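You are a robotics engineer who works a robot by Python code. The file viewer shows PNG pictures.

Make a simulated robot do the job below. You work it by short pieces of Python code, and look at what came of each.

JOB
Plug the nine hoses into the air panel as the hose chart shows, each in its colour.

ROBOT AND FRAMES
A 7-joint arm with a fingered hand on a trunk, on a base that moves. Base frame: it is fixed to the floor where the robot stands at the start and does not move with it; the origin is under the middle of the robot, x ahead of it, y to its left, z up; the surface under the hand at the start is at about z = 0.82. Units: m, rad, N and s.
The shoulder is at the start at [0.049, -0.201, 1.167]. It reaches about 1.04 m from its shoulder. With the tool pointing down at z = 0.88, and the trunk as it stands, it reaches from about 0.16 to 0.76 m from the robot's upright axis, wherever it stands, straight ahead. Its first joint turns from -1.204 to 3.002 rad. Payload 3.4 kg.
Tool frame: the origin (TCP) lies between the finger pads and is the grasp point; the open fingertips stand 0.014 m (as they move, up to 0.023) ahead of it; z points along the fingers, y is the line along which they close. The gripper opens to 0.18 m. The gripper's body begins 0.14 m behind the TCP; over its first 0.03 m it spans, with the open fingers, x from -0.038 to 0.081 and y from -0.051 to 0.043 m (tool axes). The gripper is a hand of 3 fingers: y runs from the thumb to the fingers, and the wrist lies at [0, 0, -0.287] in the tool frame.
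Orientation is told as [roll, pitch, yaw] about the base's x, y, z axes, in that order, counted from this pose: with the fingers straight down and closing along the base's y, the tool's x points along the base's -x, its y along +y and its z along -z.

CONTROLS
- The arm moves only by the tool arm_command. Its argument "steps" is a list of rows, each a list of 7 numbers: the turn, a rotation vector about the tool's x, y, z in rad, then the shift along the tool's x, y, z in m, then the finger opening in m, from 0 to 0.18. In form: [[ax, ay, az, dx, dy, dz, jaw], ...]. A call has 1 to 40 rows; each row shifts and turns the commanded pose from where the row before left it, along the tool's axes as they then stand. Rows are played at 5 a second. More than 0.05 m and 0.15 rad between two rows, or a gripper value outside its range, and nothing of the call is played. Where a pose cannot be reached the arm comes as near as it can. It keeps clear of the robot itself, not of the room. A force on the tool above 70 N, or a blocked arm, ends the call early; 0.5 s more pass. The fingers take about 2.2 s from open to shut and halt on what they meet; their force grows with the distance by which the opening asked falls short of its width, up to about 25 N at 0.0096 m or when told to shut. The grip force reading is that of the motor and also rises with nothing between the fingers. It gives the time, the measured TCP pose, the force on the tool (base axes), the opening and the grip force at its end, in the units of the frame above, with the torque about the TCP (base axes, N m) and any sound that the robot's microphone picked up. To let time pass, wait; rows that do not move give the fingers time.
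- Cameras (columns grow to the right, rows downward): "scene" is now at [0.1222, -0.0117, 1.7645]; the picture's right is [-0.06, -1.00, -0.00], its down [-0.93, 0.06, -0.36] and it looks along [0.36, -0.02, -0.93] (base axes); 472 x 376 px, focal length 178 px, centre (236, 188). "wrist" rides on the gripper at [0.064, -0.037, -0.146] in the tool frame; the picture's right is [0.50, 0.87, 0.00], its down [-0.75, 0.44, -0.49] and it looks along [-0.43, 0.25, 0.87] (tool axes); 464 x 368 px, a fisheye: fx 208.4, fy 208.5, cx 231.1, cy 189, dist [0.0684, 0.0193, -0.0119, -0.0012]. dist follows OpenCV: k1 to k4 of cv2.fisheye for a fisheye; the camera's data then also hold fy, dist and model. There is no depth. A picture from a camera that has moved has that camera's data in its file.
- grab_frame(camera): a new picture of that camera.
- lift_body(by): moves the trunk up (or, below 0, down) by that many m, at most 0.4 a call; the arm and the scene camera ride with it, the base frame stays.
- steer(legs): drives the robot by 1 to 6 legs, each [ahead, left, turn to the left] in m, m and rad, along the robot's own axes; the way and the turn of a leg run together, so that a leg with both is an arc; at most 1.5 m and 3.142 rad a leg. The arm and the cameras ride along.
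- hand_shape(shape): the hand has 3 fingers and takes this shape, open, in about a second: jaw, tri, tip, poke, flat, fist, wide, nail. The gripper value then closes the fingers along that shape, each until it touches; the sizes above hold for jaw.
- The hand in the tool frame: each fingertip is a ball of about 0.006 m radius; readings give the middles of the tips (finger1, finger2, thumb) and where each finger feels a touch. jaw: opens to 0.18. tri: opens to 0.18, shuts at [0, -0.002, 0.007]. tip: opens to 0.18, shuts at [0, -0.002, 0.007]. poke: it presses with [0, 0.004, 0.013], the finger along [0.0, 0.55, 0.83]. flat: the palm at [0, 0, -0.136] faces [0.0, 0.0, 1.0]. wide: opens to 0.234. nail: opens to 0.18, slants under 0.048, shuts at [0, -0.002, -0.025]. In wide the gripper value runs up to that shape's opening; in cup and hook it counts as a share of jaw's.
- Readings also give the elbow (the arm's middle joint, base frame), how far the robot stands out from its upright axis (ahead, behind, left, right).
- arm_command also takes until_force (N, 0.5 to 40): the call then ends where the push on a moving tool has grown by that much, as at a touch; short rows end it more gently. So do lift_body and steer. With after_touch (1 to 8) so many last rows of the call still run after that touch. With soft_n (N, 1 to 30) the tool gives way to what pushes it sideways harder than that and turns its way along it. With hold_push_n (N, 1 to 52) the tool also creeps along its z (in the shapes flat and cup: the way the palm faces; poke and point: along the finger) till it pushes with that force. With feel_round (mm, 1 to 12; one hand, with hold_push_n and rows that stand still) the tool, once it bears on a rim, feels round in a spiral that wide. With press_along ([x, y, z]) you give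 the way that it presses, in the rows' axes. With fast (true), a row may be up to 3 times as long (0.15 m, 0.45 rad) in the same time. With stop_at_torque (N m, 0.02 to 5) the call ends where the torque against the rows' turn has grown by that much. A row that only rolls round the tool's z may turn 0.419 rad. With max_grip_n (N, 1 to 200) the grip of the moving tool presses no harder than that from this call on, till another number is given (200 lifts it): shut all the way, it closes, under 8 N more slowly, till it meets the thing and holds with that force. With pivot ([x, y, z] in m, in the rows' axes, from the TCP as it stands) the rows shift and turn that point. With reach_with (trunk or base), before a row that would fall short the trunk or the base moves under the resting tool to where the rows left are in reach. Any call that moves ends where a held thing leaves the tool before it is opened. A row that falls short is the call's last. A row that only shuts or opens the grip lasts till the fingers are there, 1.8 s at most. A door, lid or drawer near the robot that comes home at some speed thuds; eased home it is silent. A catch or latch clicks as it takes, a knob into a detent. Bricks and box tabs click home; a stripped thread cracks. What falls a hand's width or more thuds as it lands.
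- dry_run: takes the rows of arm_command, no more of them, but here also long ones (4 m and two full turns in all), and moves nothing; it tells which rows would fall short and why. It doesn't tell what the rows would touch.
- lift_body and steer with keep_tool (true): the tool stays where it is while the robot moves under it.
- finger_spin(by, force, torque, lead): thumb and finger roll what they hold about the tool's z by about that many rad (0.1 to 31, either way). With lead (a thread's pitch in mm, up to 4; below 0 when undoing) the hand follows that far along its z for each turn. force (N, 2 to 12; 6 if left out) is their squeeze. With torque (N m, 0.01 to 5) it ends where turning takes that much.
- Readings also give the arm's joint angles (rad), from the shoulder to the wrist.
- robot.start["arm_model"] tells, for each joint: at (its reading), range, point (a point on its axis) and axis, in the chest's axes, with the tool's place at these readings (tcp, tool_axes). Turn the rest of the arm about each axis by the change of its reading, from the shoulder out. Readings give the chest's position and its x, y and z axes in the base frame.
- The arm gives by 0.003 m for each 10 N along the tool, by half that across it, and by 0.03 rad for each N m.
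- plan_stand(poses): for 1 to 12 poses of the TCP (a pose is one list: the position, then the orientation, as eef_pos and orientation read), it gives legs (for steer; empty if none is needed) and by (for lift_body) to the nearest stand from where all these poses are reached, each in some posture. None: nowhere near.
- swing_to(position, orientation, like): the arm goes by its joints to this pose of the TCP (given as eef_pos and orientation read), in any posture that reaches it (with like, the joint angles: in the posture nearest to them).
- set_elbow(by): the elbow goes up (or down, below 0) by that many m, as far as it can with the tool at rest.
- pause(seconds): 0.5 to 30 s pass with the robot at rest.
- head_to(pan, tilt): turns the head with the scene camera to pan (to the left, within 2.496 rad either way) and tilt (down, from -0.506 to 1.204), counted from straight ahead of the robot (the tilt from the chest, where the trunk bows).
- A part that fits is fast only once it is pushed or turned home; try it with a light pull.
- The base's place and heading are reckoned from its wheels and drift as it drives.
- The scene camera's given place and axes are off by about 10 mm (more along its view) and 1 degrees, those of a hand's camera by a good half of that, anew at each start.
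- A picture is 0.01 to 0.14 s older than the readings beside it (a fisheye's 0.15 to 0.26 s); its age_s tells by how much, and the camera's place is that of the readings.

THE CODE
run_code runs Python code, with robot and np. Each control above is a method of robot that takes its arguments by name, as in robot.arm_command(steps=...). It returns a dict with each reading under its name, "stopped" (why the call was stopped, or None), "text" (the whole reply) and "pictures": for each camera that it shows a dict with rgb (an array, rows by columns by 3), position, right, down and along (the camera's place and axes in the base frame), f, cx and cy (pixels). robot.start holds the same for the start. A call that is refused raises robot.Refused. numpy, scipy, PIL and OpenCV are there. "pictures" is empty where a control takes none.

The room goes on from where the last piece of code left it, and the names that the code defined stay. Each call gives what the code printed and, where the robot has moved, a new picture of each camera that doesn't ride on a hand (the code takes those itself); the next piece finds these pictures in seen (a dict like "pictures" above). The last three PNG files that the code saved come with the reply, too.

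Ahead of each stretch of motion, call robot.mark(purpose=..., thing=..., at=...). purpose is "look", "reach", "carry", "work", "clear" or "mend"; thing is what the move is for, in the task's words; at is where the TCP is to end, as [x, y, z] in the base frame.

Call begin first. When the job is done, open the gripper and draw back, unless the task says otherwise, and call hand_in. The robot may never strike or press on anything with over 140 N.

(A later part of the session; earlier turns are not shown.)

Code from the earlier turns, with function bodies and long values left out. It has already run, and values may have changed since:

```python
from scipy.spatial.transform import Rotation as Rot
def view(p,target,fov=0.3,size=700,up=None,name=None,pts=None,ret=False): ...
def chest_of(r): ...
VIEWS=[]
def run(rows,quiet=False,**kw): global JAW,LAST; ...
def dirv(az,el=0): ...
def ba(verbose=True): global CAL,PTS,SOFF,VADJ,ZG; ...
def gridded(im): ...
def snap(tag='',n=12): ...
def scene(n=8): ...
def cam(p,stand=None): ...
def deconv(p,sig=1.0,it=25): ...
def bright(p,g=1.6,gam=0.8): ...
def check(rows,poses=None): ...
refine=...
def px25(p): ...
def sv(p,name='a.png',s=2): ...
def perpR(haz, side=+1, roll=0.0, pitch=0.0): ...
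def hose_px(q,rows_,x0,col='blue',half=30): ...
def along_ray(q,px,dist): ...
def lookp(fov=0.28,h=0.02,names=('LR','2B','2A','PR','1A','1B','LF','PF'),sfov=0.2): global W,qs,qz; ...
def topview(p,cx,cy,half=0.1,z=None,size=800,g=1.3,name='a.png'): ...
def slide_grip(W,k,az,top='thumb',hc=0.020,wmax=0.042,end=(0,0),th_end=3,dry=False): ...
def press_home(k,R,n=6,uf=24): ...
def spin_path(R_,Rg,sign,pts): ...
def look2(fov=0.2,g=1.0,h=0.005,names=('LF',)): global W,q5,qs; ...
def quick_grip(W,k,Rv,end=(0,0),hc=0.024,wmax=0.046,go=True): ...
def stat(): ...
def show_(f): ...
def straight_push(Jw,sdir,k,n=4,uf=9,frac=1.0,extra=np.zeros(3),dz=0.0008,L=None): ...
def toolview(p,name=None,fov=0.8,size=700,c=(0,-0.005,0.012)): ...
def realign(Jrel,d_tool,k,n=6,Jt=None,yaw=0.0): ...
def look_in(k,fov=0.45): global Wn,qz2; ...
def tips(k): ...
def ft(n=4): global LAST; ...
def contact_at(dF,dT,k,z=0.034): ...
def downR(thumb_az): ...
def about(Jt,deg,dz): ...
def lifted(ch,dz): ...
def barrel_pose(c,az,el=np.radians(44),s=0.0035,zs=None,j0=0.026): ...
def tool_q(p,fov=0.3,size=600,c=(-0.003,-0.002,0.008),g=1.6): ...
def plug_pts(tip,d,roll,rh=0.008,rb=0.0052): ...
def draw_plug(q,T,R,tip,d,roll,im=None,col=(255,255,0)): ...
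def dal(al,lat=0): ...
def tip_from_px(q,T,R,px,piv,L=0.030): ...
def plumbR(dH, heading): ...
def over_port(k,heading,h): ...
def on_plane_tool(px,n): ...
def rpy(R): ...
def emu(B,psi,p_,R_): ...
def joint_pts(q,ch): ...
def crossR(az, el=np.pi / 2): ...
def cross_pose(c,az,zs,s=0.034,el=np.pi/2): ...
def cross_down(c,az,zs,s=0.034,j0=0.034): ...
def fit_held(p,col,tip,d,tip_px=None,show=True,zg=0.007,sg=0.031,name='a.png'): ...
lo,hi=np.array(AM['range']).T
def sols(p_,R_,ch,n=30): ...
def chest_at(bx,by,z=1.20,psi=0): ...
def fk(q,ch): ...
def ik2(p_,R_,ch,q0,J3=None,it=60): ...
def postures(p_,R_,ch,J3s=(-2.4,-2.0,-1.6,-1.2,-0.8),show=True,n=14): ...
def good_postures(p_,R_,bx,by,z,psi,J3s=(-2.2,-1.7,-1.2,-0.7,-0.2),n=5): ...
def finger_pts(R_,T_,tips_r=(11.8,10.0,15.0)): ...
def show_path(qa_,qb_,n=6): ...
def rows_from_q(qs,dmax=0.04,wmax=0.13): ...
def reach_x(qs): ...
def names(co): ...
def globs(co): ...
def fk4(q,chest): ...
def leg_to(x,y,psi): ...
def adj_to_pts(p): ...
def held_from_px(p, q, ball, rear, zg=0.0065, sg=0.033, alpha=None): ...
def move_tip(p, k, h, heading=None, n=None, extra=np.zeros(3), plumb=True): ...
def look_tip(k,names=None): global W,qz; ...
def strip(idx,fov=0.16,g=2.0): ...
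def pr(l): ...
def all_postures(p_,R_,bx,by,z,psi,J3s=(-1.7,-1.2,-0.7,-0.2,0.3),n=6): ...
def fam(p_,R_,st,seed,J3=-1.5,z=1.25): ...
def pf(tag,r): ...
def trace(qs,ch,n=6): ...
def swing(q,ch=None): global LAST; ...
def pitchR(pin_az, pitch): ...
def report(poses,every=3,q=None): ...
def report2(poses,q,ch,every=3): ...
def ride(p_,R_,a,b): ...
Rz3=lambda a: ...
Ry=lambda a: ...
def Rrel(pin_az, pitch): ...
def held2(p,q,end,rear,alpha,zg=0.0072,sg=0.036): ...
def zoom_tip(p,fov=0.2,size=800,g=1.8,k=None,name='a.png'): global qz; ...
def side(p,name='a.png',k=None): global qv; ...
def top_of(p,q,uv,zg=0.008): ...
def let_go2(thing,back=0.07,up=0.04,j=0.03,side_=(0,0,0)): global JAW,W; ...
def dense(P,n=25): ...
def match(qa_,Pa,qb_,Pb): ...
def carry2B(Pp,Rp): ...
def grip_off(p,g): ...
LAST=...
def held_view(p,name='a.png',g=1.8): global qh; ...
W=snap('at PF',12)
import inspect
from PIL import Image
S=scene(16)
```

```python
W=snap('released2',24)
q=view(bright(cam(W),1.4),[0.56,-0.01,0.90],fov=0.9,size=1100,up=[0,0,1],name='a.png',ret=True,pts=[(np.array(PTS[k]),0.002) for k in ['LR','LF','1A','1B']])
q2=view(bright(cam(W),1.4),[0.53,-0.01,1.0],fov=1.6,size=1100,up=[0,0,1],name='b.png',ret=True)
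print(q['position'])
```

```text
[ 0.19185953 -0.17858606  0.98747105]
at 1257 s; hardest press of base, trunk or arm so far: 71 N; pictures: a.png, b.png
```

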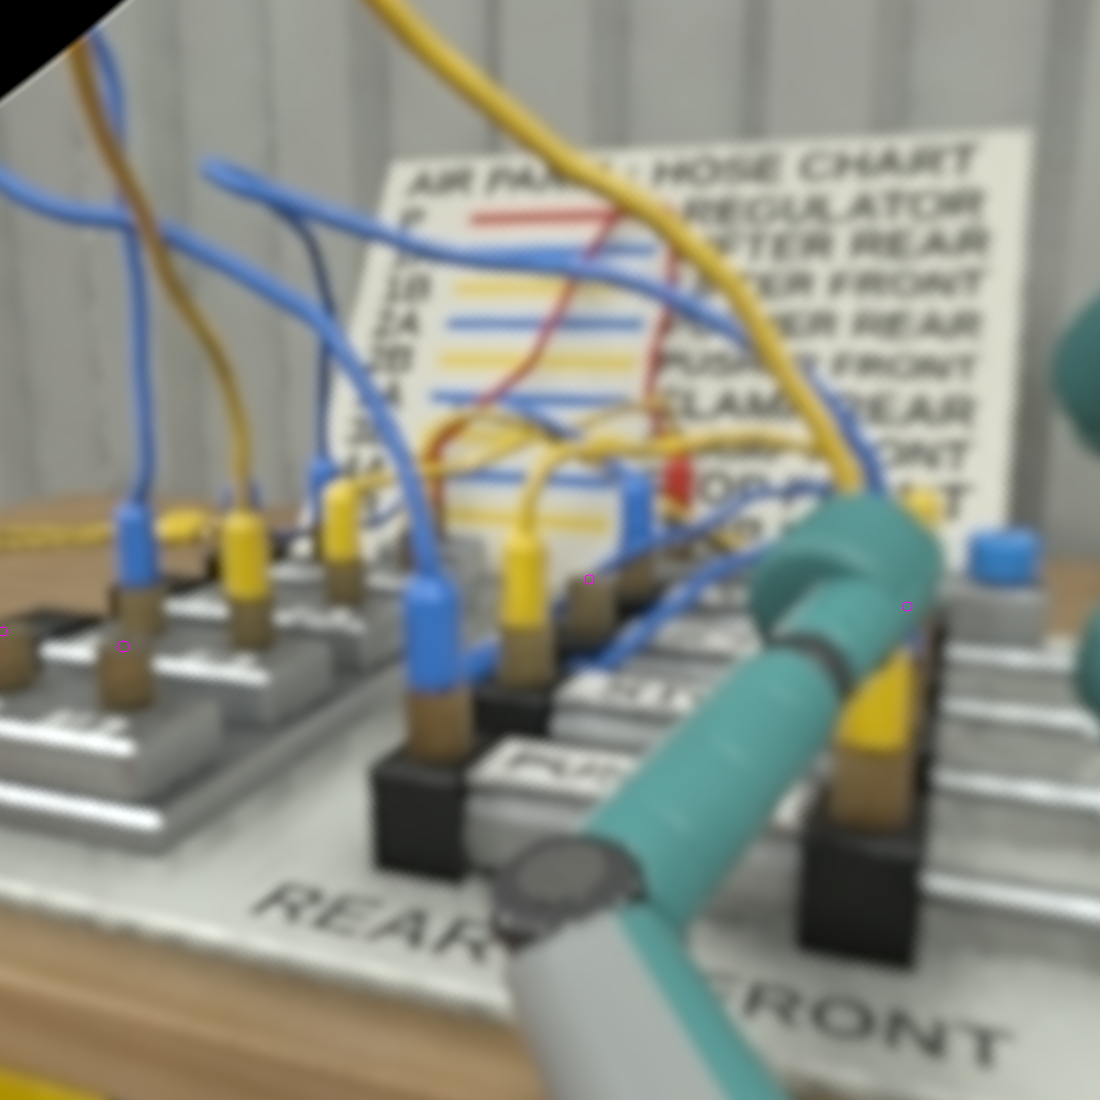

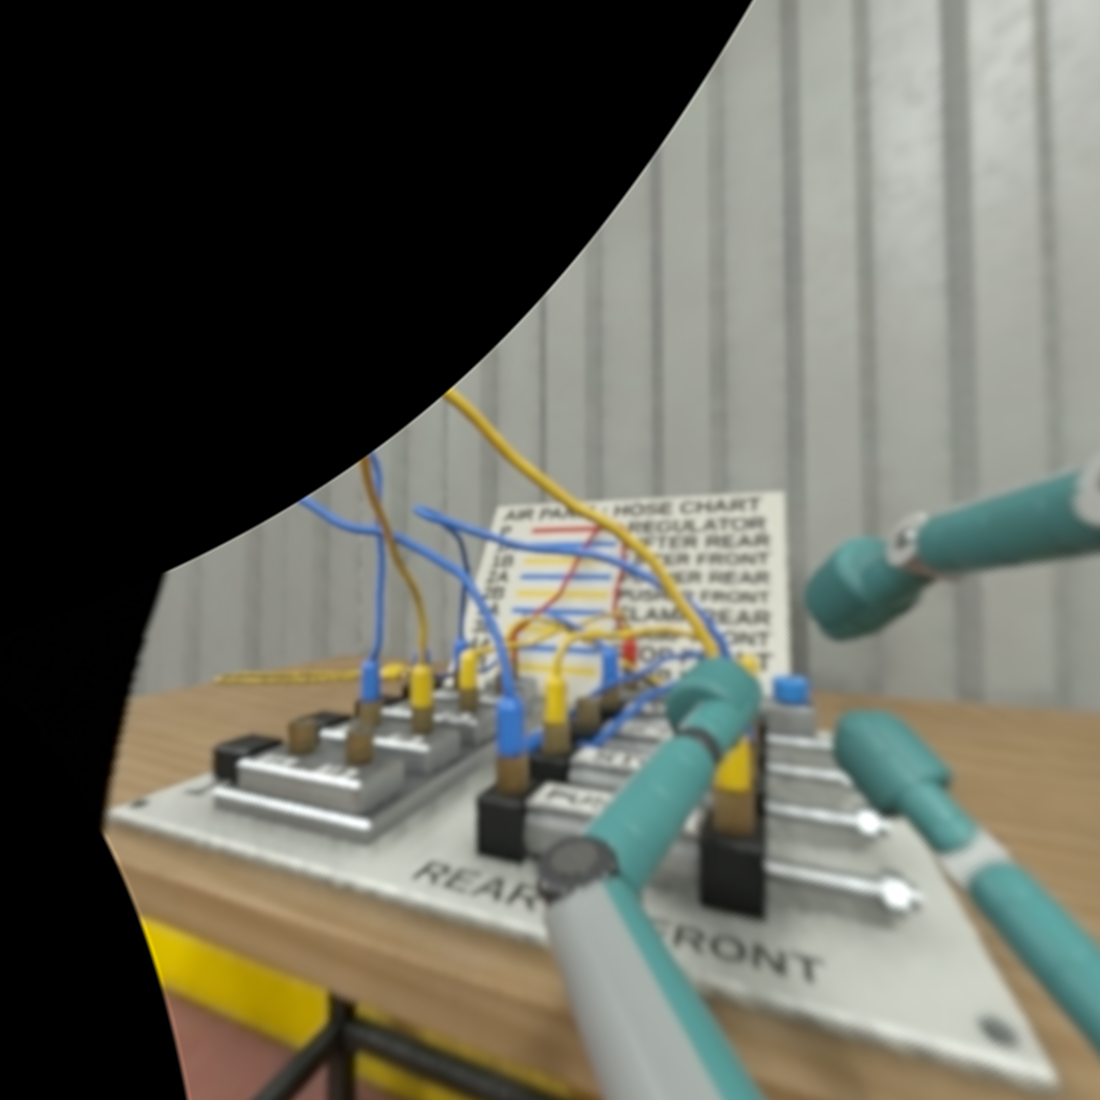

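```python
S=scene(32)
qs_=view(bright(deconv(cam(S),0.8,15),1.3),[0.58,0.0,0.90],fov=0.42,size=1100,ret=True)
Image.fromarray(gridded(qs_['rgb'])).save('a.png')
Image.fromarray(gridded(q2['rgb'])).save('b.png')
print(qs_['position'])
print([(i,v['tag']) for i,v in enumerate(VIEWS)][-25:])
```

```text
[-0.15941788  0.29345004  1.83406015]
[(427, 'back Y'), (428, 'front 2B'), (429, 'over 2B'), (430, 'over 2B'), (431, 'over 2B'), (432, 'at 2B'), (433, 'at 2B'), (434, 'at 2B'), (435, 'at 2B'), (436, 'at 2B'), (437, 'at 2B'), (438, 'released'), (439, 'over Y2'), (440, 'near Y'), (441, 'down Y'), (442, 'closed Y'), (443, 'back Y2'), (444, 'carry'), (445, 'over PF'), (446, 'over PF'), (447, 'at PF'), (448, 'at PF'), (449, 'at PF'), (450, 'released'), (451, 'released2')]
at 1257 s; hardest press of base, trunk or arm so far: 71 N; pictures: a.png, b.png
```

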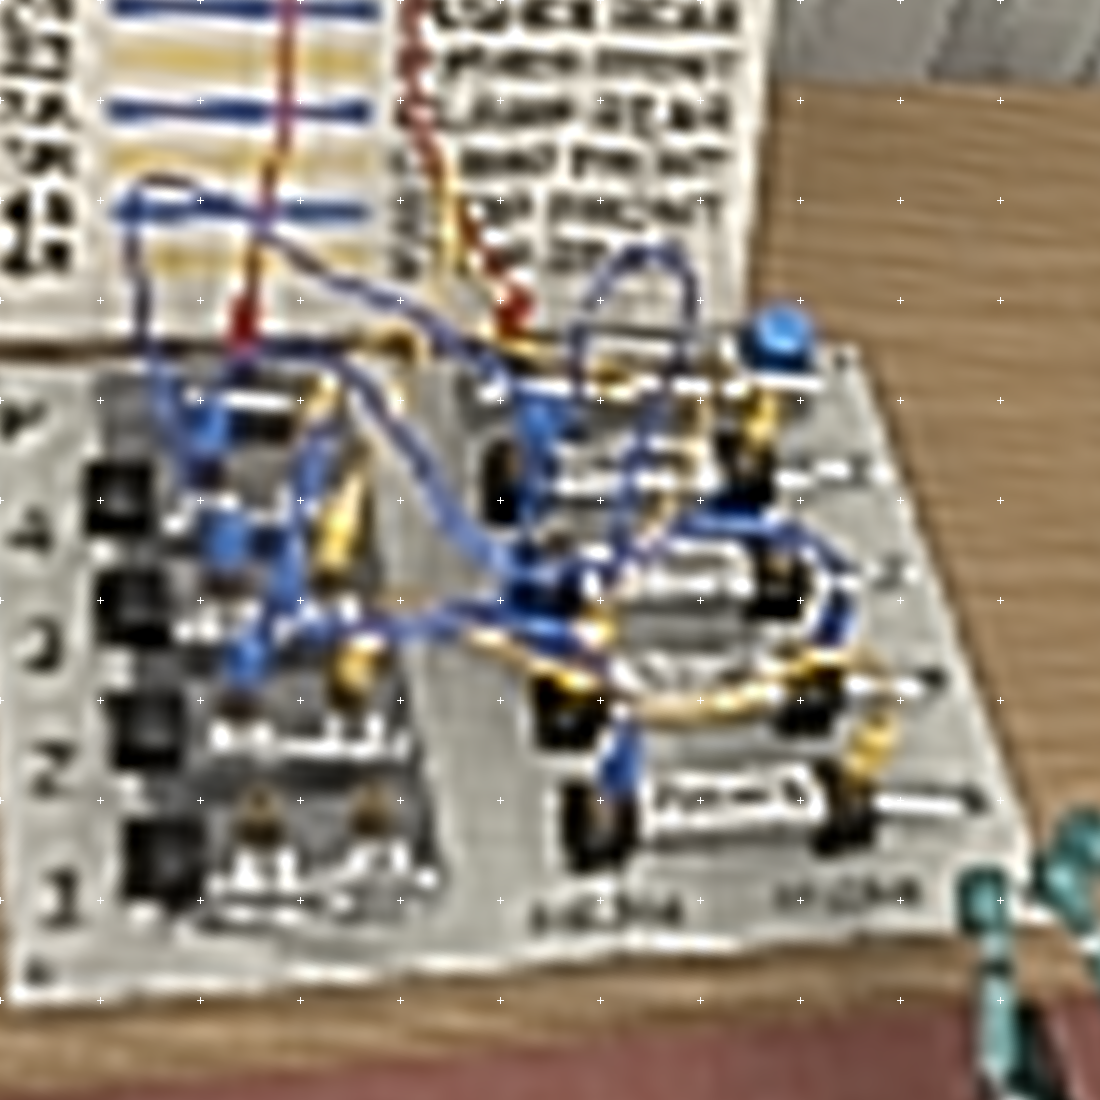

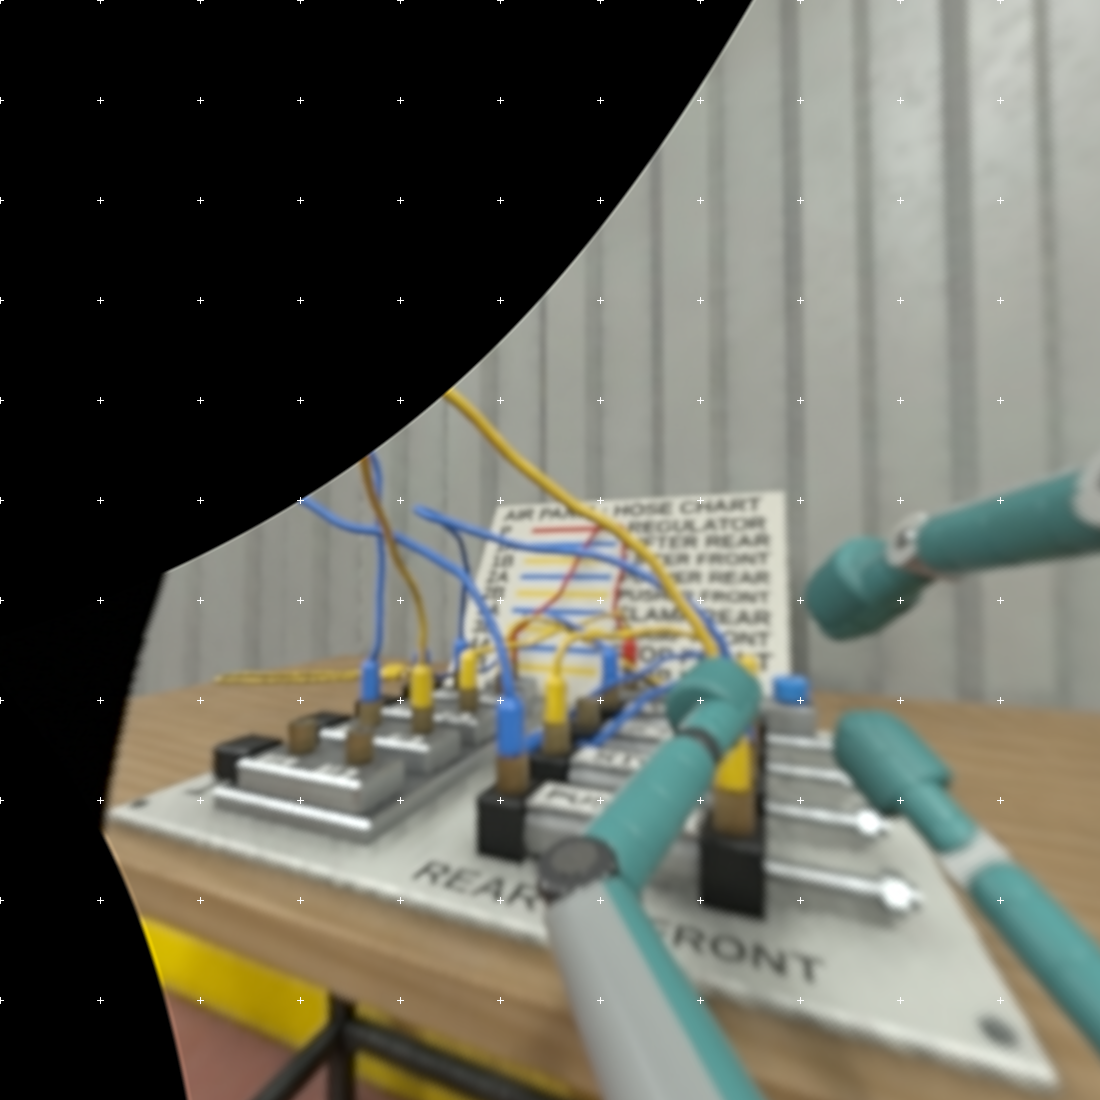

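```python
Ysc=[(870,740),(890,690),(860,665),(800,668),(750,695),(690,712),(620,700),(560,678),(480,638),(420,595),(370,600),(355,660)]
print('yellow right'); match(q2,[(680,600),(630,535),(580,505),(520,462),(450,395)],qs_,Ysc)
print('yellow left'); match(q2,[(420,610),(390,545),(368,480),(365,455)],qs_,Ysc)
Bsc=[(620,770),(622,720),(590,660),(540,630),(470,615),(400,628),(330,628),(285,600),(290,520),(320,440)]
print('blue PR'); match(q2,[(497,635),(465,577),(420,548),(375,532),(335,520),(305,500)],qs_,Bsc)
B2=[(245,660),(280,600),(300,500),(320,430)]
print('blue 2A'); match(q2,[(380,600),(380,530),(380,480),(372,455)],qs_,B2)
C1=[(830,630),(840,590),(790,530),(700,520),(600,570),(520,570),(460,530),(380,410),(330,360),(240,345),(200,430)]
C2=[(225,540),(165,400),(135,300),(140,190),(270,230),(400,310),(510,380),(540,420)]
P4=[(700,615),(650,578),(580,552),(500,545),(450,525),(418,512),(455,530),(466,570),(462,620)]
print('4A C1'); match(q2,P4,qs_,C1)
print('4A C2'); match(q2,P4,qs_,C2)
```

```text
yellow right
[680 600] [([0.449, -0.12, 0.972], np.float64(0.0)), ([0.457, -0.118, 0.972], np.float64(0.0))]
[630 535] [([0.425, -0.103, 1.002], np.float64(0.0)), ([0.44, -0.098, 1.003], np.float64(0.0))]
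[580 505] [([0.4, -0.089, 1.014], np.float64(0.0)), ([0.431, -0.076, 1.018], np.float64(0.0))]
[520 462] [([0.38, -0.071, 1.031], np.float64(0.008)), ([0.414, -0.052, 1.038], np.float64(0.0))]
[450 395] [([0.388, -0.03, 1.066], np.float64(0.0))]
yellow left
[420 610] [([0.507, 0.087, 0.956], np.float64(0.0))]
[390 545] [([0.45, 0.064, 1.002], np.float64(0.0))]
[368 480] [([0.406, 0.039, 1.035], np.float64(0.0))]
[365 455] [([0.393, 0.028, 1.045], np.float64(0.0))]
blue PR
[497 635] [([0.48, 0.002, 0.945], np.float64(0.0)), ([0.488, 0.007, 0.944], np.float64(0.0)), ([0.636, 0.1, 0.922], np.float64(0.013))]
[465 577] [([0.46, 0.013, 0.982], np.float64(0.003))]
[420 548] [([0.417, 0.011, 0.998], np.float64(0.0)), ([0.46, 0.048, 1.0], np.float64(0.0)), ([0.553, 0.127, 1.004], np.float64(0.001))]
[375 532] [([0.39, 0.017, 1.005], np.float64(0.0)), ([0.455, 0.081, 1.011], np.float64(0.0)), ([0.514, 0.14, 1.016], np.float64(0.0))]
[335 520] [([0.374, 0.027, 1.01], np.float64(0.01)), ([0.443, 0.105, 1.019], np.float64(0.0)), ([0.481, 0.148, 1.024], np.float64(0.0))]
[305 500] [([0.433, 0.122, 1.032], np.float64(0.0)), ([0.457, 0.151, 1.036], np.float64(0.0))]
blue 2A
[380 600] [([0.518, 0.138, 0.961], np.float64(0.0))]
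[380 530] [([0.517, 0.138, 1.018], np.float64(0.0))]
[380 480] [([0.514, 0.135, 1.058], np.float64(0.003))]
[372 455] [([0.504, 0.134, 1.076], np.float64(0.009))]
4A C1
[700 615] [([0.517, -0.116, 0.959], np.float64(0.001))]
[650 578] [([0.479, -0.097, 0.982], np.float64(0.0)), ([0.533, -0.081, 0.981], np.float64(0.0))]
[580 552] [([0.521, -0.037, 0.998], np.float64(0.0))]
[500 545] [([0.492, 0.008, 1.002], np.float64(0.0))]
[450 525] [([0.478, 0.038, 1.016], np.float64(0.0)), ([0.559, 0.1, 1.024], np.float64(0.006))]
[418 512] [([0.482, 0.068, 1.026], np.float64(0.0)), ([0.497, 0.081, 1.028], np.float64(0.0)), ([0.571, 0.144, 1.038], np.float64(0.0))]
[455 530] [([0.48, 0.036, 1.012], np.float64(0.0)), ([0.564, 0.098, 1.02], np.float64(0.007))]
[466 570] [([0.501, 0.041, 0.986], np.float64(0.0)), ([0.558, 0.082, 0.986], np.float64(0.0)), ([0.617, 0.124, 0.985], np.float64(0.0))]
[462 620] [([0.653, 0.154, 0.933], np.float64(0.0))]
4A C2
[700 615] []
[650 578] []
[580 552] []
[500 545] [([0.634, 0.096, 1.009], np.float64(0.0))]
[450 525] [([0.655, 0.172, 1.033], np.float64(0.001))]
[418 512] [([0.643, 0.206, 1.048], np.float64(0.001))]
[455 530] [([0.66, 0.169, 1.028], np.float64(0.0))]
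[466 570] [([0.715, 0.193, 0.985], np.float64(0.0))]
[462 620] [([0.709, 0.194, 0.926], np.float64(0.001))]
at 1257 s; hardest press of base, trunk or arm so far: 71 N; pictures: none, as the robot has not moved
```

```python
print(lo.round(2),hi.round(2))
dH0=dirv(np.radians(-168)); tip0=np.array([-0.035,-0.009,0.005])
def levelR(heading,pitch,d=None):
    d=dH0 if d is None else d
    R_=plumbR(d,np.radians(heading)); left=dirv(np.radians(heading+90))
    return Rot.from_rotvec(left*np.radians(pitch)).as_matrix()@R_
RL=levelR(95,12); print(RL.round(2))
PL=np.array(PTS['LR'])+[0,0,-0.013]-RL@tip0
PA,RA=cross_pose([0.575,0.03],np.radians(90),0.827,s=0.033)
for st in [(-0.05,0.1),(0.0,0.0),(0.0,-0.15),(0.05,-0.1),(0.1,-0.2)]:
    print('stand',st)
    for nm,(p_,R_) in (('pick',(PA,RA)),('LR',(PL,RL))):
        g=good_postures(p_,R_,st[0],st[1],1.25,0.0,J3s=(-2.0,-1.5,-1.0),n=6)
        for o in g[:5]: print('  ',nm,o[0],o[1].tolist(),o[2].tolist(),o[3].tolist())
```

```text
[-1.15 -0.4  -2.57  0.03 -2.86 -2.01 -3.  ] [2.97 2.57 2.57 2.51 2.86 2.01 3.  ]
[[-0.22  0.97 -0.09]
 [ 0.18  0.13  0.97]
 [ 0.96  0.2  -0.21]]
stand (-0.05, 0.1)
   pick 0.57 [1.68, 0.43, -2.0, 1.59, 1.64, -1.17, -2.01] [0.34, -0.23, 1.27] [0.47, 0.07, 1.13]
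   pick 0.57 [1.64, 0.41, -2.0, 1.18, -1.37, 1.2, 0.73] [0.34, -0.22, 1.25] [0.64, -0.06, 1.13]
   pick 0.54 [1.38, 0.45, -1.5, 1.18, -1.75, 1.46, 0.73] [0.33, -0.24, 1.17] [0.64, -0.06, 1.13]
   pick 0.49 [1.33, 0.48, -1.5, 1.58, 1.33, -1.51, -2.04] [0.32, -0.25, 1.16] [0.47, 0.08, 1.13]
   pick 0.29 [1.11, 0.39, -1.0, 1.21, -2.13, 1.72, 0.64] [0.31, -0.22, 1.09] [0.64, -0.06, 1.13]
   LR 0.41 [1.06, 0.59, -1.0, 0.81, 2.46, -1.51, -0.34] [0.28, -0.29, 1.09] [0.63, -0.27, 1.07]
stand (0.0, 0.0)
   pick 0.57 [1.65, 0.26, -2.0, 1.27, -1.39, 1.19, 0.96] [0.41, -0.27, 1.26] [0.66, -0.04, 1.13]
   pick 0.51 [1.36, 0.31, -1.5, 1.27, -1.79, 1.49, 0.96] [0.4, -0.28, 1.16] [0.66, -0.04, 1.13]
   pick 0.45 [1.3, 0.34, -1.5, 1.66, 1.28, -1.56, -1.83] [0.39, -0.29, 1.14] [0.46, 0.05, 1.13]
   pick 0.22 [1.07, 0.24, -1.0, 1.3, -2.2, 1.79, 0.84] [0.37, -0.26, 1.07] [0.65, -0.05, 1.13]
stand (0.0, -0.15)
   pick 0.36 [1.3, -0.04, -1.5, 1.32, 1.26, -1.57, -1.8] [0.4, -0.3, 1.14] [0.46, 0.05, 1.13]
   pick 0.33 [1.37, -0.07, -1.5, 0.9, -1.81, 1.49, 0.98] [0.4, -0.29, 1.16] [0.66, -0.04, 1.13]
   pick 0.3 [1.67, -0.1, -2.0, 1.32, 1.76, -1.16, -1.77] [0.41, -0.28, 1.26] [0.46, 0.05, 1.13]
   pick 0.29 [1.6, -0.11, -2.0, 0.91, -1.29, 1.23, 0.97] [0.41, -0.27, 1.24] [0.66, -0.04, 1.13]
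   pick 0.27 [1.13, -0.12, -1.0, 0.95, -2.32, 1.73, 0.87] [0.37, -0.27, 1.09] [0.65, -0.05, 1.13]
   LR 0.65 [0.9, 0.44, -1.0, 1.34, 2.21, -0.98, -0.01] [0.32, -0.49, 1.03] [0.6, -0.27, 1.07]
stand (0.05, -0.1)
   pick 0.48 [1.7, 0.08, -2.0, 1.66, 1.64, -1.14, -1.59] [0.47, -0.3, 1.28] [0.46, 0.03, 1.13]
   pick 0.48 [1.34, 0.12, -1.5, 1.26, -1.83, 1.52, 1.14] [0.45, -0.31, 1.15] [0.67, -0.02, 1.13]
   pick 0.46 [1.66, 0.06, -2.0, 1.26, -1.38, 1.18, 1.15] [0.47, -0.29, 1.26] [0.67, -0.02, 1.13]
   pick 0.16 [1.02, 0.05, -1.0, 1.3, -2.3, 1.84, 0.98] [0.41, -0.29, 1.05] [0.66, -0.04, 1.13]
   LR 0.61 [0.83, 0.62, -1.0, 1.57, 2.25, -0.93, -0.0] [0.33, -0.5, 1.03] [0.59, -0.27, 1.07]
stand (0.1, -0.2)
   pick 0.32 [1.22, -0.08, -1.5, 1.54, 1.19, -1.65, -1.54] [0.48, -0.33, 1.11] [0.46, 0.02, 1.13]
   pick 0.29 [1.32, -0.11, -1.5, 1.15, -1.87, 1.54, 1.26] [0.49, -0.32, 1.15] [0.68, -0.01, 1.13]
   pick 0.24 [1.71, -0.16, -2.0, 1.56, 1.7, -1.12, -1.47] [0.5, -0.3, 1.28] [0.46, 0.01, 1.13]
   pick 0.23 [1.65, -0.17, -2.0, 1.15, -1.34, 1.19, 1.27] [0.5, -0.3, 1.25] [0.68, -0.01, 1.13]
   LR 0.3 [1.12, 0.57, -1.5, 1.67, 2.56, -0.54, -0.15] [0.43, -0.58, 1.1] [0.61, -0.27, 1.07]
at 1257 s; hardest press of base, trunk or arm so far: 71 N; pictures: none, as the robot has not moved
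```

```python
ST=(0.02,-0.10,0.0)
qA=fam(PA,RA,ST,np.array([1.3,0.2,-1.5,1.6,1.28,-1.56,-1.7]),-1.6); print(qA)
qH=fam(np.array([0.545,0.025,1.14]),RA,ST,qA[0],-1.7); print(qH)
qL=fam(PL,RL,ST,np.array([0.9,0.5,-1.0,1.4,2.2,-1,0]),-1.1); print(qL)
q0=np.array(LAST['joint angles']); print(q0)
trace([q0,qH[0]],chest_of(LAST),n=10)
```

```text
(array([ 1.36793299,  0.12253731, -1.6       ,  1.54355133,  1.33926346,
       -1.50367758, -1.70999537]), np.float64(1.3958719232403846e-05), array([ 0.42472803, -0.31156789,  1.1599231 ]), array([0.46160766, 0.0406902 , 1.12870442]), array([0.57051946, 0.02545484, 1.07371904]))
(array([ 2.10286471,  0.11799385, -1.7       ,  1.56100091,  2.06891409,
       -1.51436344, -1.74481826]), np.float64(6.139743033413236e-06), array([ 0.3903164 , -0.30888938,  1.43197465]), array([0.43670827, 0.04397536, 1.42720557]), array([0.54502362, 0.02495773, 1.37222009]))
(array([ 0.93777556,  0.58843642, -1.1       ,  1.42525435,  2.36464424,
       -0.95608509, -0.09174941]), np.float64(2.0816495957179678e-05), array([ 0.32302747, -0.48656581,  1.05552283]), array([ 0.60382875, -0.26734092,  1.072168  ]), array([ 0.61401537, -0.23525473,  0.95391405]))
[ 1.234  1.438 -2.07   1.443 -1.864 -1.058 -1.52 ]
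  tcp [ 0.45 -0.18  1.06] z [0.93 0.07 0.35] w [ 0.23 -0.19  0.98] fe [ 0.19 -0.31  0.95] el [-0.07 -0.28  1.19] cam [ 0.29 -0.16  1.07]
  tcp [ 0.52 -0.19  1.14] z [ 0.89 -0.18  0.41] w [ 0.31 -0.14  1.04] fe [ 0.26 -0.23  0.97] el [-0.02 -0.26  1.19] cam [ 0.36 -0.15  1.14]
  tcp [ 0.57 -0.19  1.18] z [ 0.85 -0.4   0.34] w [ 0.37 -0.09  1.1 ] fe [ 0.32 -0.15  1.01] el [ 0.02 -0.23  1.21] cam [ 0.41 -0.14  1.2 ]
  tcp [ 0.61 -0.16  1.2 ] z [ 0.84 -0.53  0.15] w [ 0.41 -0.04  1.16] fe [ 0.35 -0.06  1.06] el [ 0.07 -0.2   1.22] cam [ 0.46 -0.11  1.24]
  tcp [ 0.63 -0.11  1.19] z [ 0.82 -0.56 -0.11] w [0.44 0.02 1.22] fe [0.37 0.03 1.12] el [ 0.1  -0.16  1.25] cam [ 0.49 -0.07  1.26]
  tcp [ 0.64 -0.02  1.17] z [ 0.79 -0.48 -0.38] w [0.46 0.09 1.26] fe [0.37 0.13 1.18] el [ 0.13 -0.12  1.28] cam [ 0.51 -0.01  1.27]
  tcp [0.61 0.09 1.15] z [ 0.7  -0.32 -0.63] w [0.45 0.17 1.3 ] fe [0.35 0.21 1.25] el [ 0.15 -0.07  1.32] cam [0.51 0.07 1.28]
  tcp [0.55 0.21 1.14] z [ 0.54 -0.16 -0.83] w [0.42 0.25 1.33] fe [0.31 0.29 1.32] el [ 0.16 -0.03  1.35] cam [0.48 0.17 1.28]
  tcp [0.44 0.33 1.13] z [ 0.29 -0.03 -0.96] w [0.37 0.33 1.35] fe [0.25 0.37 1.37] el [0.16 0.02 1.39] cam [0.42 0.26 1.28]
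  tcp [0.3  0.41 1.13] z [-0.    0.01 -1.  ] w [0.3  0.41 1.36] fe [0.19 0.43 1.42] el [0.15 0.07 1.42] cam [0.34 0.35 1.28]
at 1257 s; hardest press of base, trunk or arm so far: 71 N; pictures: none, as the robot has not moved
```

```python
ch=chest_of(LAST)
for v in ([1.85,1.35,-2.05,1.55,-0.3,-1.3,-1.6],[1.9,1.25,-2.0,1.6,0.2,-1.45,-1.65]):
    print(v); trace([q0,np.array(v),qH[0]],ch,n=5)
```

```text
[1.85, 1.35, -2.05, 1.55, -0.3, -1.3, -1.6]
  tcp [ 0.41 -0.23  1.07] z [0.93 0.06 0.36] w [ 0.2  -0.24  0.99] fe [ 0.15 -0.35  0.97] el [-0.11 -0.29  1.21] cam [ 0.25 -0.2   1.08]
  tcp [ 0.44 -0.29  1.17] z [ 0.85 -0.2   0.48] w [ 0.24 -0.24  1.05] fe [ 0.18 -0.34  1.  ] el [-0.1  -0.29  1.22] cam [ 0.29 -0.24  1.16]
  tcp [ 0.44 -0.35  1.24] z [ 0.73 -0.45  0.5 ] w [ 0.27 -0.25  1.12] fe [ 0.21 -0.32  1.04] el [-0.09 -0.29  1.23] cam [ 0.3  -0.28  1.23]
  tcp [ 0.43 -0.42  1.29] z [ 0.61 -0.67  0.43] w [ 0.29 -0.26  1.19] fe [ 0.24 -0.29  1.08] el [-0.09 -0.28  1.24] cam [ 0.3  -0.32  1.29]
  tcp [ 0.42 -0.46  1.31] z [ 0.5  -0.83  0.26] w [ 0.3  -0.27  1.25] fe [ 0.26 -0.27  1.13] el [-0.08 -0.28  1.25] cam [ 0.3  -0.35  1.33]
  tcp [ 0.52 -0.36  1.29] z [ 0.59 -0.8  -0.07] w [ 0.38 -0.17  1.3 ] fe [ 0.33 -0.13  1.2 ] el [ 0.   -0.24  1.29] cam [ 0.39 -0.28  1.35]
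  tcp [ 0.58 -0.19  1.25] z [ 0.67 -0.62 -0.42] w [ 0.43 -0.04  1.35] fe [0.36 0.02 1.27] el [ 0.07 -0.18  1.32] cam [ 0.46 -0.15  1.35]
  tcp [0.58 0.03 1.2 ] z [ 0.62 -0.33 -0.71] w [0.43 0.11 1.37] fe [0.34 0.17 1.33] el [ 0.12 -0.11  1.36] cam [0.48 0.01 1.33]
  tcp [0.48 0.25 1.16] z [ 0.38 -0.08 -0.92] w [0.39 0.26 1.38] fe [0.28 0.31 1.39] el [ 0.14 -0.02  1.4 ] cam [0.44 0.19 1.31]
  tcp [0.3  0.41 1.13] z [-0.    0.01 -1.  ] w [0.3  0.41 1.36] fe [0.19 0.43 1.42] el [0.15 0.07 1.42] cam [0.34 0.35 1.28]
[1.9, 1.25, -2.0, 1.6, 0.2, -1.45, -1.65]
  tcp [ 0.42 -0.24  1.09] z [ 0.92 -0.01  0.4 ] w [ 0.21 -0.23  1.  ] fe [ 0.16 -0.34  0.97] el [-0.11 -0.29  1.21] cam [ 0.26 -0.2   1.09]
  tcp [ 0.45 -0.31  1.19] z [ 0.8  -0.35  0.49] w [ 0.26 -0.23  1.08] fe [ 0.21 -0.31  1.01] el [-0.09 -0.28  1.22] cam [ 0.3  -0.24  1.18]
  tcp [ 0.45 -0.39  1.25] z [ 0.64 -0.65  0.41] w [ 0.3  -0.23  1.15] fe [ 0.24 -0.27  1.05] el [-0.07 -0.28  1.23] cam [ 0.32 -0.29  1.25]
  tcp [ 0.44 -0.44  1.26] z [ 0.5  -0.85  0.18] w [ 0.32 -0.24  1.22] fe [ 0.27 -0.23  1.11] el [-0.06 -0.27  1.25] cam [ 0.32 -0.33  1.3 ]
  tcp [ 0.43 -0.45  1.25] z [ 0.41 -0.9  -0.13] w [ 0.33 -0.24  1.28] fe [ 0.29 -0.18  1.18] el [-0.05 -0.27  1.27] cam [ 0.32 -0.35  1.32]
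  tcp [ 0.51 -0.31  1.23] z [ 0.53 -0.75 -0.4 ] w [ 0.39 -0.13  1.32] fe [ 0.33 -0.06  1.24] el [ 0.02 -0.23  1.31] cam [ 0.4  -0.25  1.33]
  tcp [ 0.56 -0.13  1.2 ] z [ 0.57 -0.51 -0.64] w [ 0.42 -0.01  1.35] fe [0.34 0.07 1.3 ] el [ 0.08 -0.17  1.34] cam [ 0.45 -0.11  1.33]
  tcp [0.54 0.07 1.18] z [ 0.5  -0.26 -0.83] w [0.42 0.14 1.37] fe [0.32 0.2  1.35] el [ 0.12 -0.09  1.37] cam [0.46 0.04 1.32]
  tcp [0.45 0.26 1.15] z [ 0.29 -0.07 -0.95] w [0.38 0.28 1.37] fe [0.27 0.32 1.39] el [ 0.14 -0.01  1.4 ] cam [0.43 0.2  1.3 ]
  tcp [0.3  0.41 1.13] z [-0.    0.01 -1.  ] w [0.3  0.41 1.36] fe [0.19 0.43 1.42] el [0.15 0.07 1.42] cam [0.34 0.35 1.28]
at 1257 s; hardest press of base, trunk or arm so far: 71 N; pictures: none, as the robot has not moved
```

```python
st0=(-0.2231,0.2858,0)
for P1,az in (([0.36,-0.24,1.12],60),([0.38,-0.2,1.13],90)):
    R1=crossR(np.radians(az))
    r=fam(np.array(P1),R1,st0,np.array([1.6,1.0,-1.7,1.2,2.0,-1.5,-2.0]),-1.8); print(r)
    trace([q0,r[0]],ch,n=8)
    r2=fam(np.array(P1),R1,ST,r[0],-1.8); print('at new stand',r2)
```

```text
(array([ 2.03664338,  1.08091442, -1.8       ,  1.34756417,  1.73724673,
       -1.76597724, -2.35796287]), np.float64(6.956808474426515e-05), array([-1.10617921e-03, -2.34616729e-01,  1.33306582e+00]), array([ 0.33163314, -0.13374215,  1.40719204]), array([ 0.35993385, -0.24001281,  1.3522111 ]))
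  tcp [ 0.43 -0.26  1.09] z [ 0.91 -0.06  0.4 ] w [ 0.21 -0.25  0.99] fe [ 0.16 -0.35  0.96] el [-0.1  -0.29  1.2 ] cam [ 0.27 -0.22  1.09]
  tcp [ 0.44 -0.36  1.18] z [ 0.76 -0.45  0.48] w [ 0.27 -0.26  1.07] fe [ 0.2  -0.33  0.99] el [-0.08 -0.28  1.21] cam [ 0.31 -0.27  1.17]
  tcp [ 0.43 -0.46  1.22] z [ 0.53 -0.77  0.36] w [ 0.31 -0.28  1.13] fe [ 0.24 -0.3   1.03] el [-0.06 -0.28  1.22] cam [ 0.33 -0.33  1.23]
  tcp [ 0.4  -0.52  1.2 ] z [ 0.31 -0.95  0.07] w [ 0.33 -0.3   1.19] fe [ 0.28 -0.27  1.08] el [-0.05 -0.27  1.23] cam [ 0.33 -0.38  1.26]
  tcp [ 0.38 -0.53  1.16] z [ 0.16 -0.94 -0.31] w [ 0.34 -0.31  1.23] fe [ 0.31 -0.23  1.15] el [-0.03 -0.26  1.25] cam [ 0.33 -0.42  1.27]
  tcp [ 0.37 -0.48  1.11] z [ 0.08 -0.74 -0.67] w [ 0.35 -0.3   1.27] fe [ 0.33 -0.19  1.22] el [-0.02 -0.25  1.27] cam [ 0.34 -0.42  1.26]
  tcp [ 0.37 -0.37  1.09] z [ 0.04 -0.4  -0.92] w [ 0.36 -0.28  1.3 ] fe [ 0.34 -0.16  1.31] el [-0.01 -0.25  1.3 ] cam [ 0.35 -0.38  1.25]
  tcp [ 0.36 -0.24  1.11] z [-0.    0.01 -1.  ] w [ 0.36 -0.24  1.34] fe [ 0.33 -0.14  1.4 ] el [-0.   -0.24  1.32] cam [ 0.36 -0.31  1.25]
at new stand (array([ 2.38774373,  0.93123926, -1.8       ,  2.49690229,  2.17684566,
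       -1.46473766, -1.1392149 ]), np.float64(3.948049928649251e-05), array([ 0.2349952 , -0.58526918,  1.42668849]), array([ 0.25048999, -0.22998415,  1.40720303]), array([ 0.35999785, -0.24006955,  1.35221574]))
(array([ 2.04085968,  1.0084128 , -1.8       ,  1.34172948,  1.76716859,
       -1.7620998 , -2.81571566]), np.float64(2.3183959152172066e-06), array([ 0.01936734, -0.21861035,  1.34355103]), array([ 0.34480239, -0.09585798,  1.41720521]), array([ 0.38002692, -0.20003642,  1.36222   ]))
  tcp [ 0.43 -0.26  1.08] z [ 0.92 -0.06  0.4 ] w [ 0.22 -0.24  0.99] fe [ 0.16 -0.35  0.96] el [-0.1  -0.29  1.2 ] cam [ 0.27 -0.21  1.08]
  tcp [ 0.45 -0.36  1.18] z [ 0.76 -0.44  0.48] w [ 0.28 -0.25  1.07] fe [ 0.21 -0.32  0.99] el [-0.08 -0.28  1.21] cam [ 0.32 -0.26  1.17]
  tcp [ 0.44 -0.45  1.21] z [ 0.55 -0.76  0.35] w [ 0.32 -0.27  1.13] fe [ 0.25 -0.29  1.03] el [-0.05 -0.27  1.22] cam [ 0.35 -0.31  1.23]
  tcp [ 0.42 -0.5   1.2 ] z [ 0.34 -0.94  0.06] w [ 0.34 -0.28  1.19] fe [ 0.29 -0.25  1.08] el [-0.03 -0.26  1.24] cam [ 0.36 -0.36  1.27]
  tcp [ 0.41 -0.5   1.16] z [ 0.2  -0.93 -0.32] w [ 0.36 -0.29  1.23] fe [ 0.32 -0.21  1.15] el [-0.02 -0.25  1.25] cam [ 0.37 -0.39  1.28]
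  tcp [ 0.4  -0.44  1.11] z [ 0.12 -0.73 -0.68] w [ 0.37 -0.28  1.27] fe [ 0.34 -0.16  1.23] el [-0.   -0.24  1.28] cam [ 0.39 -0.39  1.27]
  tcp [ 0.4  -0.34  1.09] z [ 0.07 -0.39 -0.92] w [ 0.38 -0.25  1.31] fe [ 0.35 -0.13  1.31] el [ 0.01 -0.23  1.3 ] cam [ 0.41 -0.35  1.26]
  tcp [ 0.38 -0.2   1.12] z [-0.    0.01 -1.  ] w [ 0.38 -0.2   1.35] fe [ 0.34 -0.1   1.41] el [ 0.02 -0.22  1.33] cam [ 0.42 -0.26  1.26]
at new stand (array([ 2.38285846,  0.79102411, -1.8       ,  2.40329261,  2.18949365,
       -1.41957893, -1.64097475]), np.float64(1.7596058238076446e-05), array([ 0.26290433, -0.54671765,  1.45236388]), array([ 0.27031972, -0.19235067,  1.41719745]), array([ 0.3800223 , -0.20004114,  1.36221121]))
at 1257 s; hardest press of base, trunk or arm so far: 71 N; pictures: none, as the robot has not moved
```

```python
P1=np.array([0.44,-0.20,1.13]); R1=crossR(np.radians(75))
r=fam(P1,R1,st0,np.array([2.0,1.0,-1.7,1.2,1.8,-1.7,-2.5]),-1.8); print(r[0].round(2),r[1])
print(fam(P1,R1,ST,r[0],-1.8)[0].round(2))
rows,poses=rows_from_q([q0,r[0]])
rows=[list(x[:6])+[0.034] for x in rows]
report(poses,every=4)
ok=check(rows,poses)
```

```text
[ 1.97  0.8  -1.8   0.99  1.77 -1.74 -2.7 ] 1.1352938105937713e-05
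[ 2.28  0.75 -1.8   2.24  2.11 -1.47 -1.47]
0 tcp [0.38, -0.19, 0.97] q [1.15, 1.42, -1.96, 1.41, -1.82, -1.06, -1.52] e0.000 el [-0.12, -0.29, 1.19] fe [0.13, -0.37, 0.94] w [0.16, -0.25, 0.93]
4 tcp [0.45, -0.28, 1.09] q [1.01, 1.35, -1.62, 1.36, -1.44, -1.08, -1.69] e0.000 el [-0.1, -0.28, 1.18] fe [0.18, -0.36, 0.96] w [0.24, -0.25, 0.99]
8 tcp [0.47, -0.38, 1.18] q [0.99, 1.26, -1.39, 1.28, -1.01, -1.12, -1.92] e0.000 el [-0.07, -0.27, 1.16] fe [0.24, -0.33, 0.98] w [0.31, -0.27, 1.07]
12 tcp [0.46, -0.48, 1.21] q [1.06, 1.14, -1.24, 1.2, -0.6, -1.23, -2.18] e0.000 el [-0.03, -0.25, 1.15] fe [0.31, -0.29, 1.02] w [0.35, -0.28, 1.14]
16 tcp [0.44, -0.52, 1.19] q [1.19, 1.03, -1.19, 1.11, -0.19, -1.39, -2.39] e0.000 el [0.01, -0.23, 1.16] fe [0.37, -0.24, 1.09] w [0.39, -0.3, 1.2]
20 tcp [0.43, -0.5, 1.14] q [1.36, 0.95, -1.22, 1.04, 0.24, -1.57, -2.54] e0.000 el [0.05, -0.21, 1.19] fe [0.41, -0.2, 1.17] w [0.41, -0.29, 1.24]
24 tcp [0.43, -0.42, 1.1] q [1.55, 0.88, -1.32, 0.99, 0.75, -1.73, -2.62] e0.000 el [0.07, -0.19, 1.23] fe [0.43, -0.15, 1.26] w [0.43, -0.27, 1.28]
28 tcp [0.44, -0.27, 1.1] q [1.74, 0.83, -1.44, 0.97, 1.31, -1.83, -2.68] e0.000 el [0.09, -0.17, 1.28] fe [0.43, -0.11, 1.36] w [0.44, -0.23, 1.32]
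30 tcp [0.44, -0.2, 1.11] q [1.81, 0.8, -1.47, 0.95, 1.56, -1.86, -2.72] e0.000 el [0.09, -0.16, 1.3] fe [0.43, -0.1, 1.4] w [0.44, -0.21, 1.35]
31 every row is in reach | model: end [ 1.81  0.8  -1.47  0.95  1.56 -1.86 -2.72] err 0.0000
at 1257 s; hardest press of base, trunk or arm so far: 71 N; pictures: scene
```

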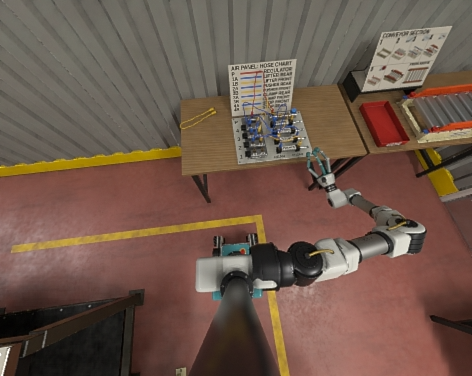

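```python
robot.mark(purpose='reach',thing='blue hose plug for LIFTER REAR',at=[0.575,0.025,0.842])
run(rows,quiet=True); stat(); print(LAST['joint angles'],LAST['elbow'],LAST['stopped'])
W1=snap('turned',12)
Image.fromarray(np.clip(bright(W1,1.3)['rgb'],0,255).astype(np.uint8)).resize((1160,920),Image.BICUBIC).save('b.png')
```

```text
None w 0.0338 0.1 F [-0.3, 0.1, 1.1] [[0.0201, 0.0121, 0.0074], [-0.0203, 0.011, 0.007], [0.0, -0.0239, 0.0074]] touch None pinch [ 0.4455 -0.2012  1.107 ] None
[1.67, 0.801, -1.234, 1.007, 1.405, -1.93, -2.691] [0.0947, -0.1621, 1.2889] None
at 1264 s; hardest press of base, trunk or arm so far: 71 N; pictures: scene, b.png
```

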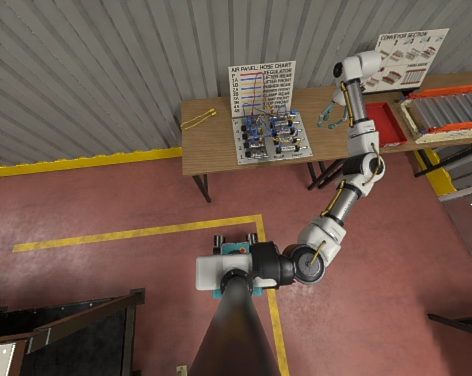

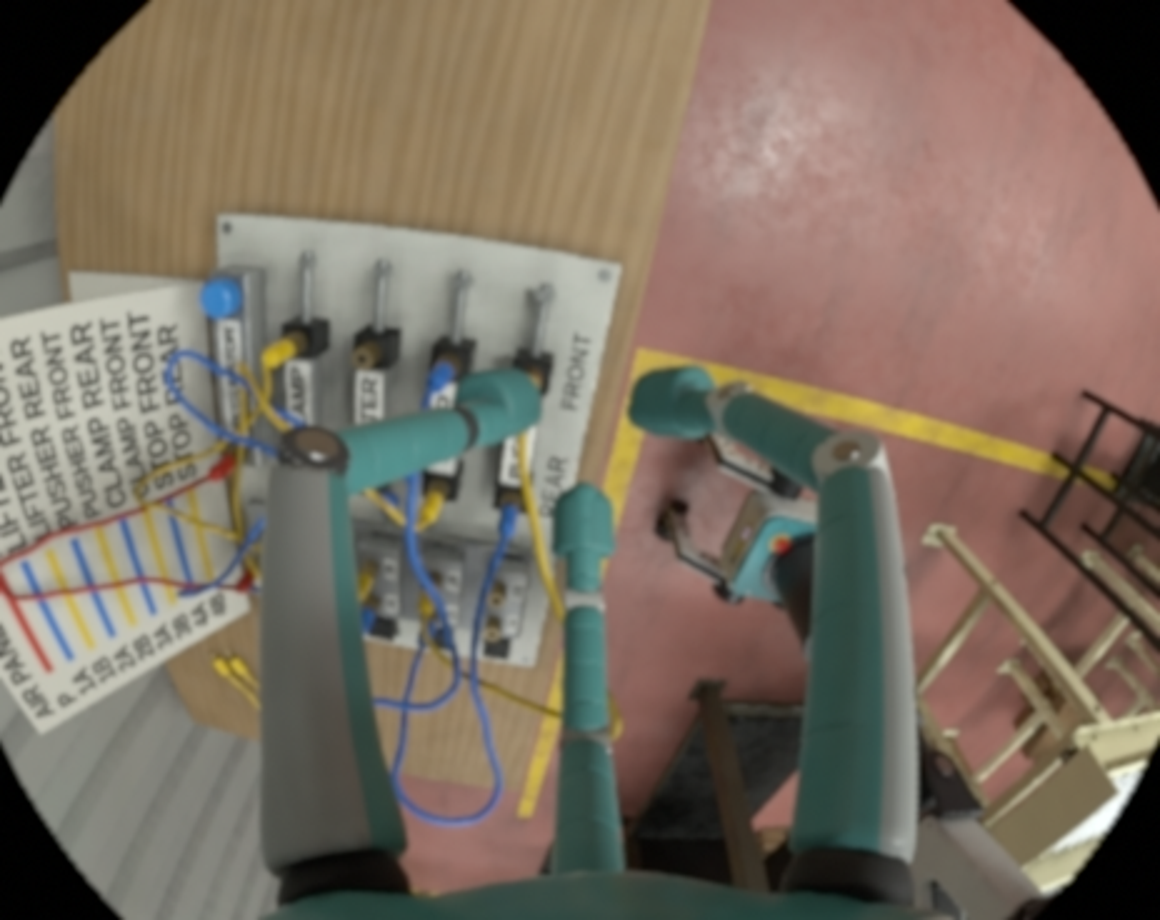

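```python
LAST=robot.steer(legs=[leg_to(*ST)],keep_tool=True); print(LAST['stopped'],LAST['robot x, y, heading'],LAST['eef_pos'],LAST['joint angles'],LAST['elbow'],LAST['chest position'])
CUR=13; SOFF[CUR]=np.zeros(3); PORT='LR'
W2=snap('stand13',12); refine(W2,['LF','LR','1A','1B'],search=0.012)
S=scene(24)
qs_=view(bright(deconv(cam(S),0.8,15),1.3),[0.58,0.0,0.90],fov=0.5,size=1100,ret=True)
Image.fromarray(gridded(qs_['rgb'])).save('a.png')
qw=view(bright(cam(W2),1.3),[0.58,-0.02,0.88],fov=1.1,size=1100,up=[1,0,0],name='b.png',ret=True,pts=[(np.array(PTS[k]),0.002) for k in ['LR','LF','1A','1B']])
```

```text
None [0.0149, -0.0868, 0.01] [0.4357, -0.1959, 1.1136] [1.632, 0.749, -1.129, 2.276, 1.908, -1.897, -1.286] [0.347, -0.5266, 1.2762] [0.0263, -0.0939, 1.2544]
no ports
at 1273 s; hardest press of base, trunk or arm so far: 71 N; pictures: scene, a.png, b.png
```

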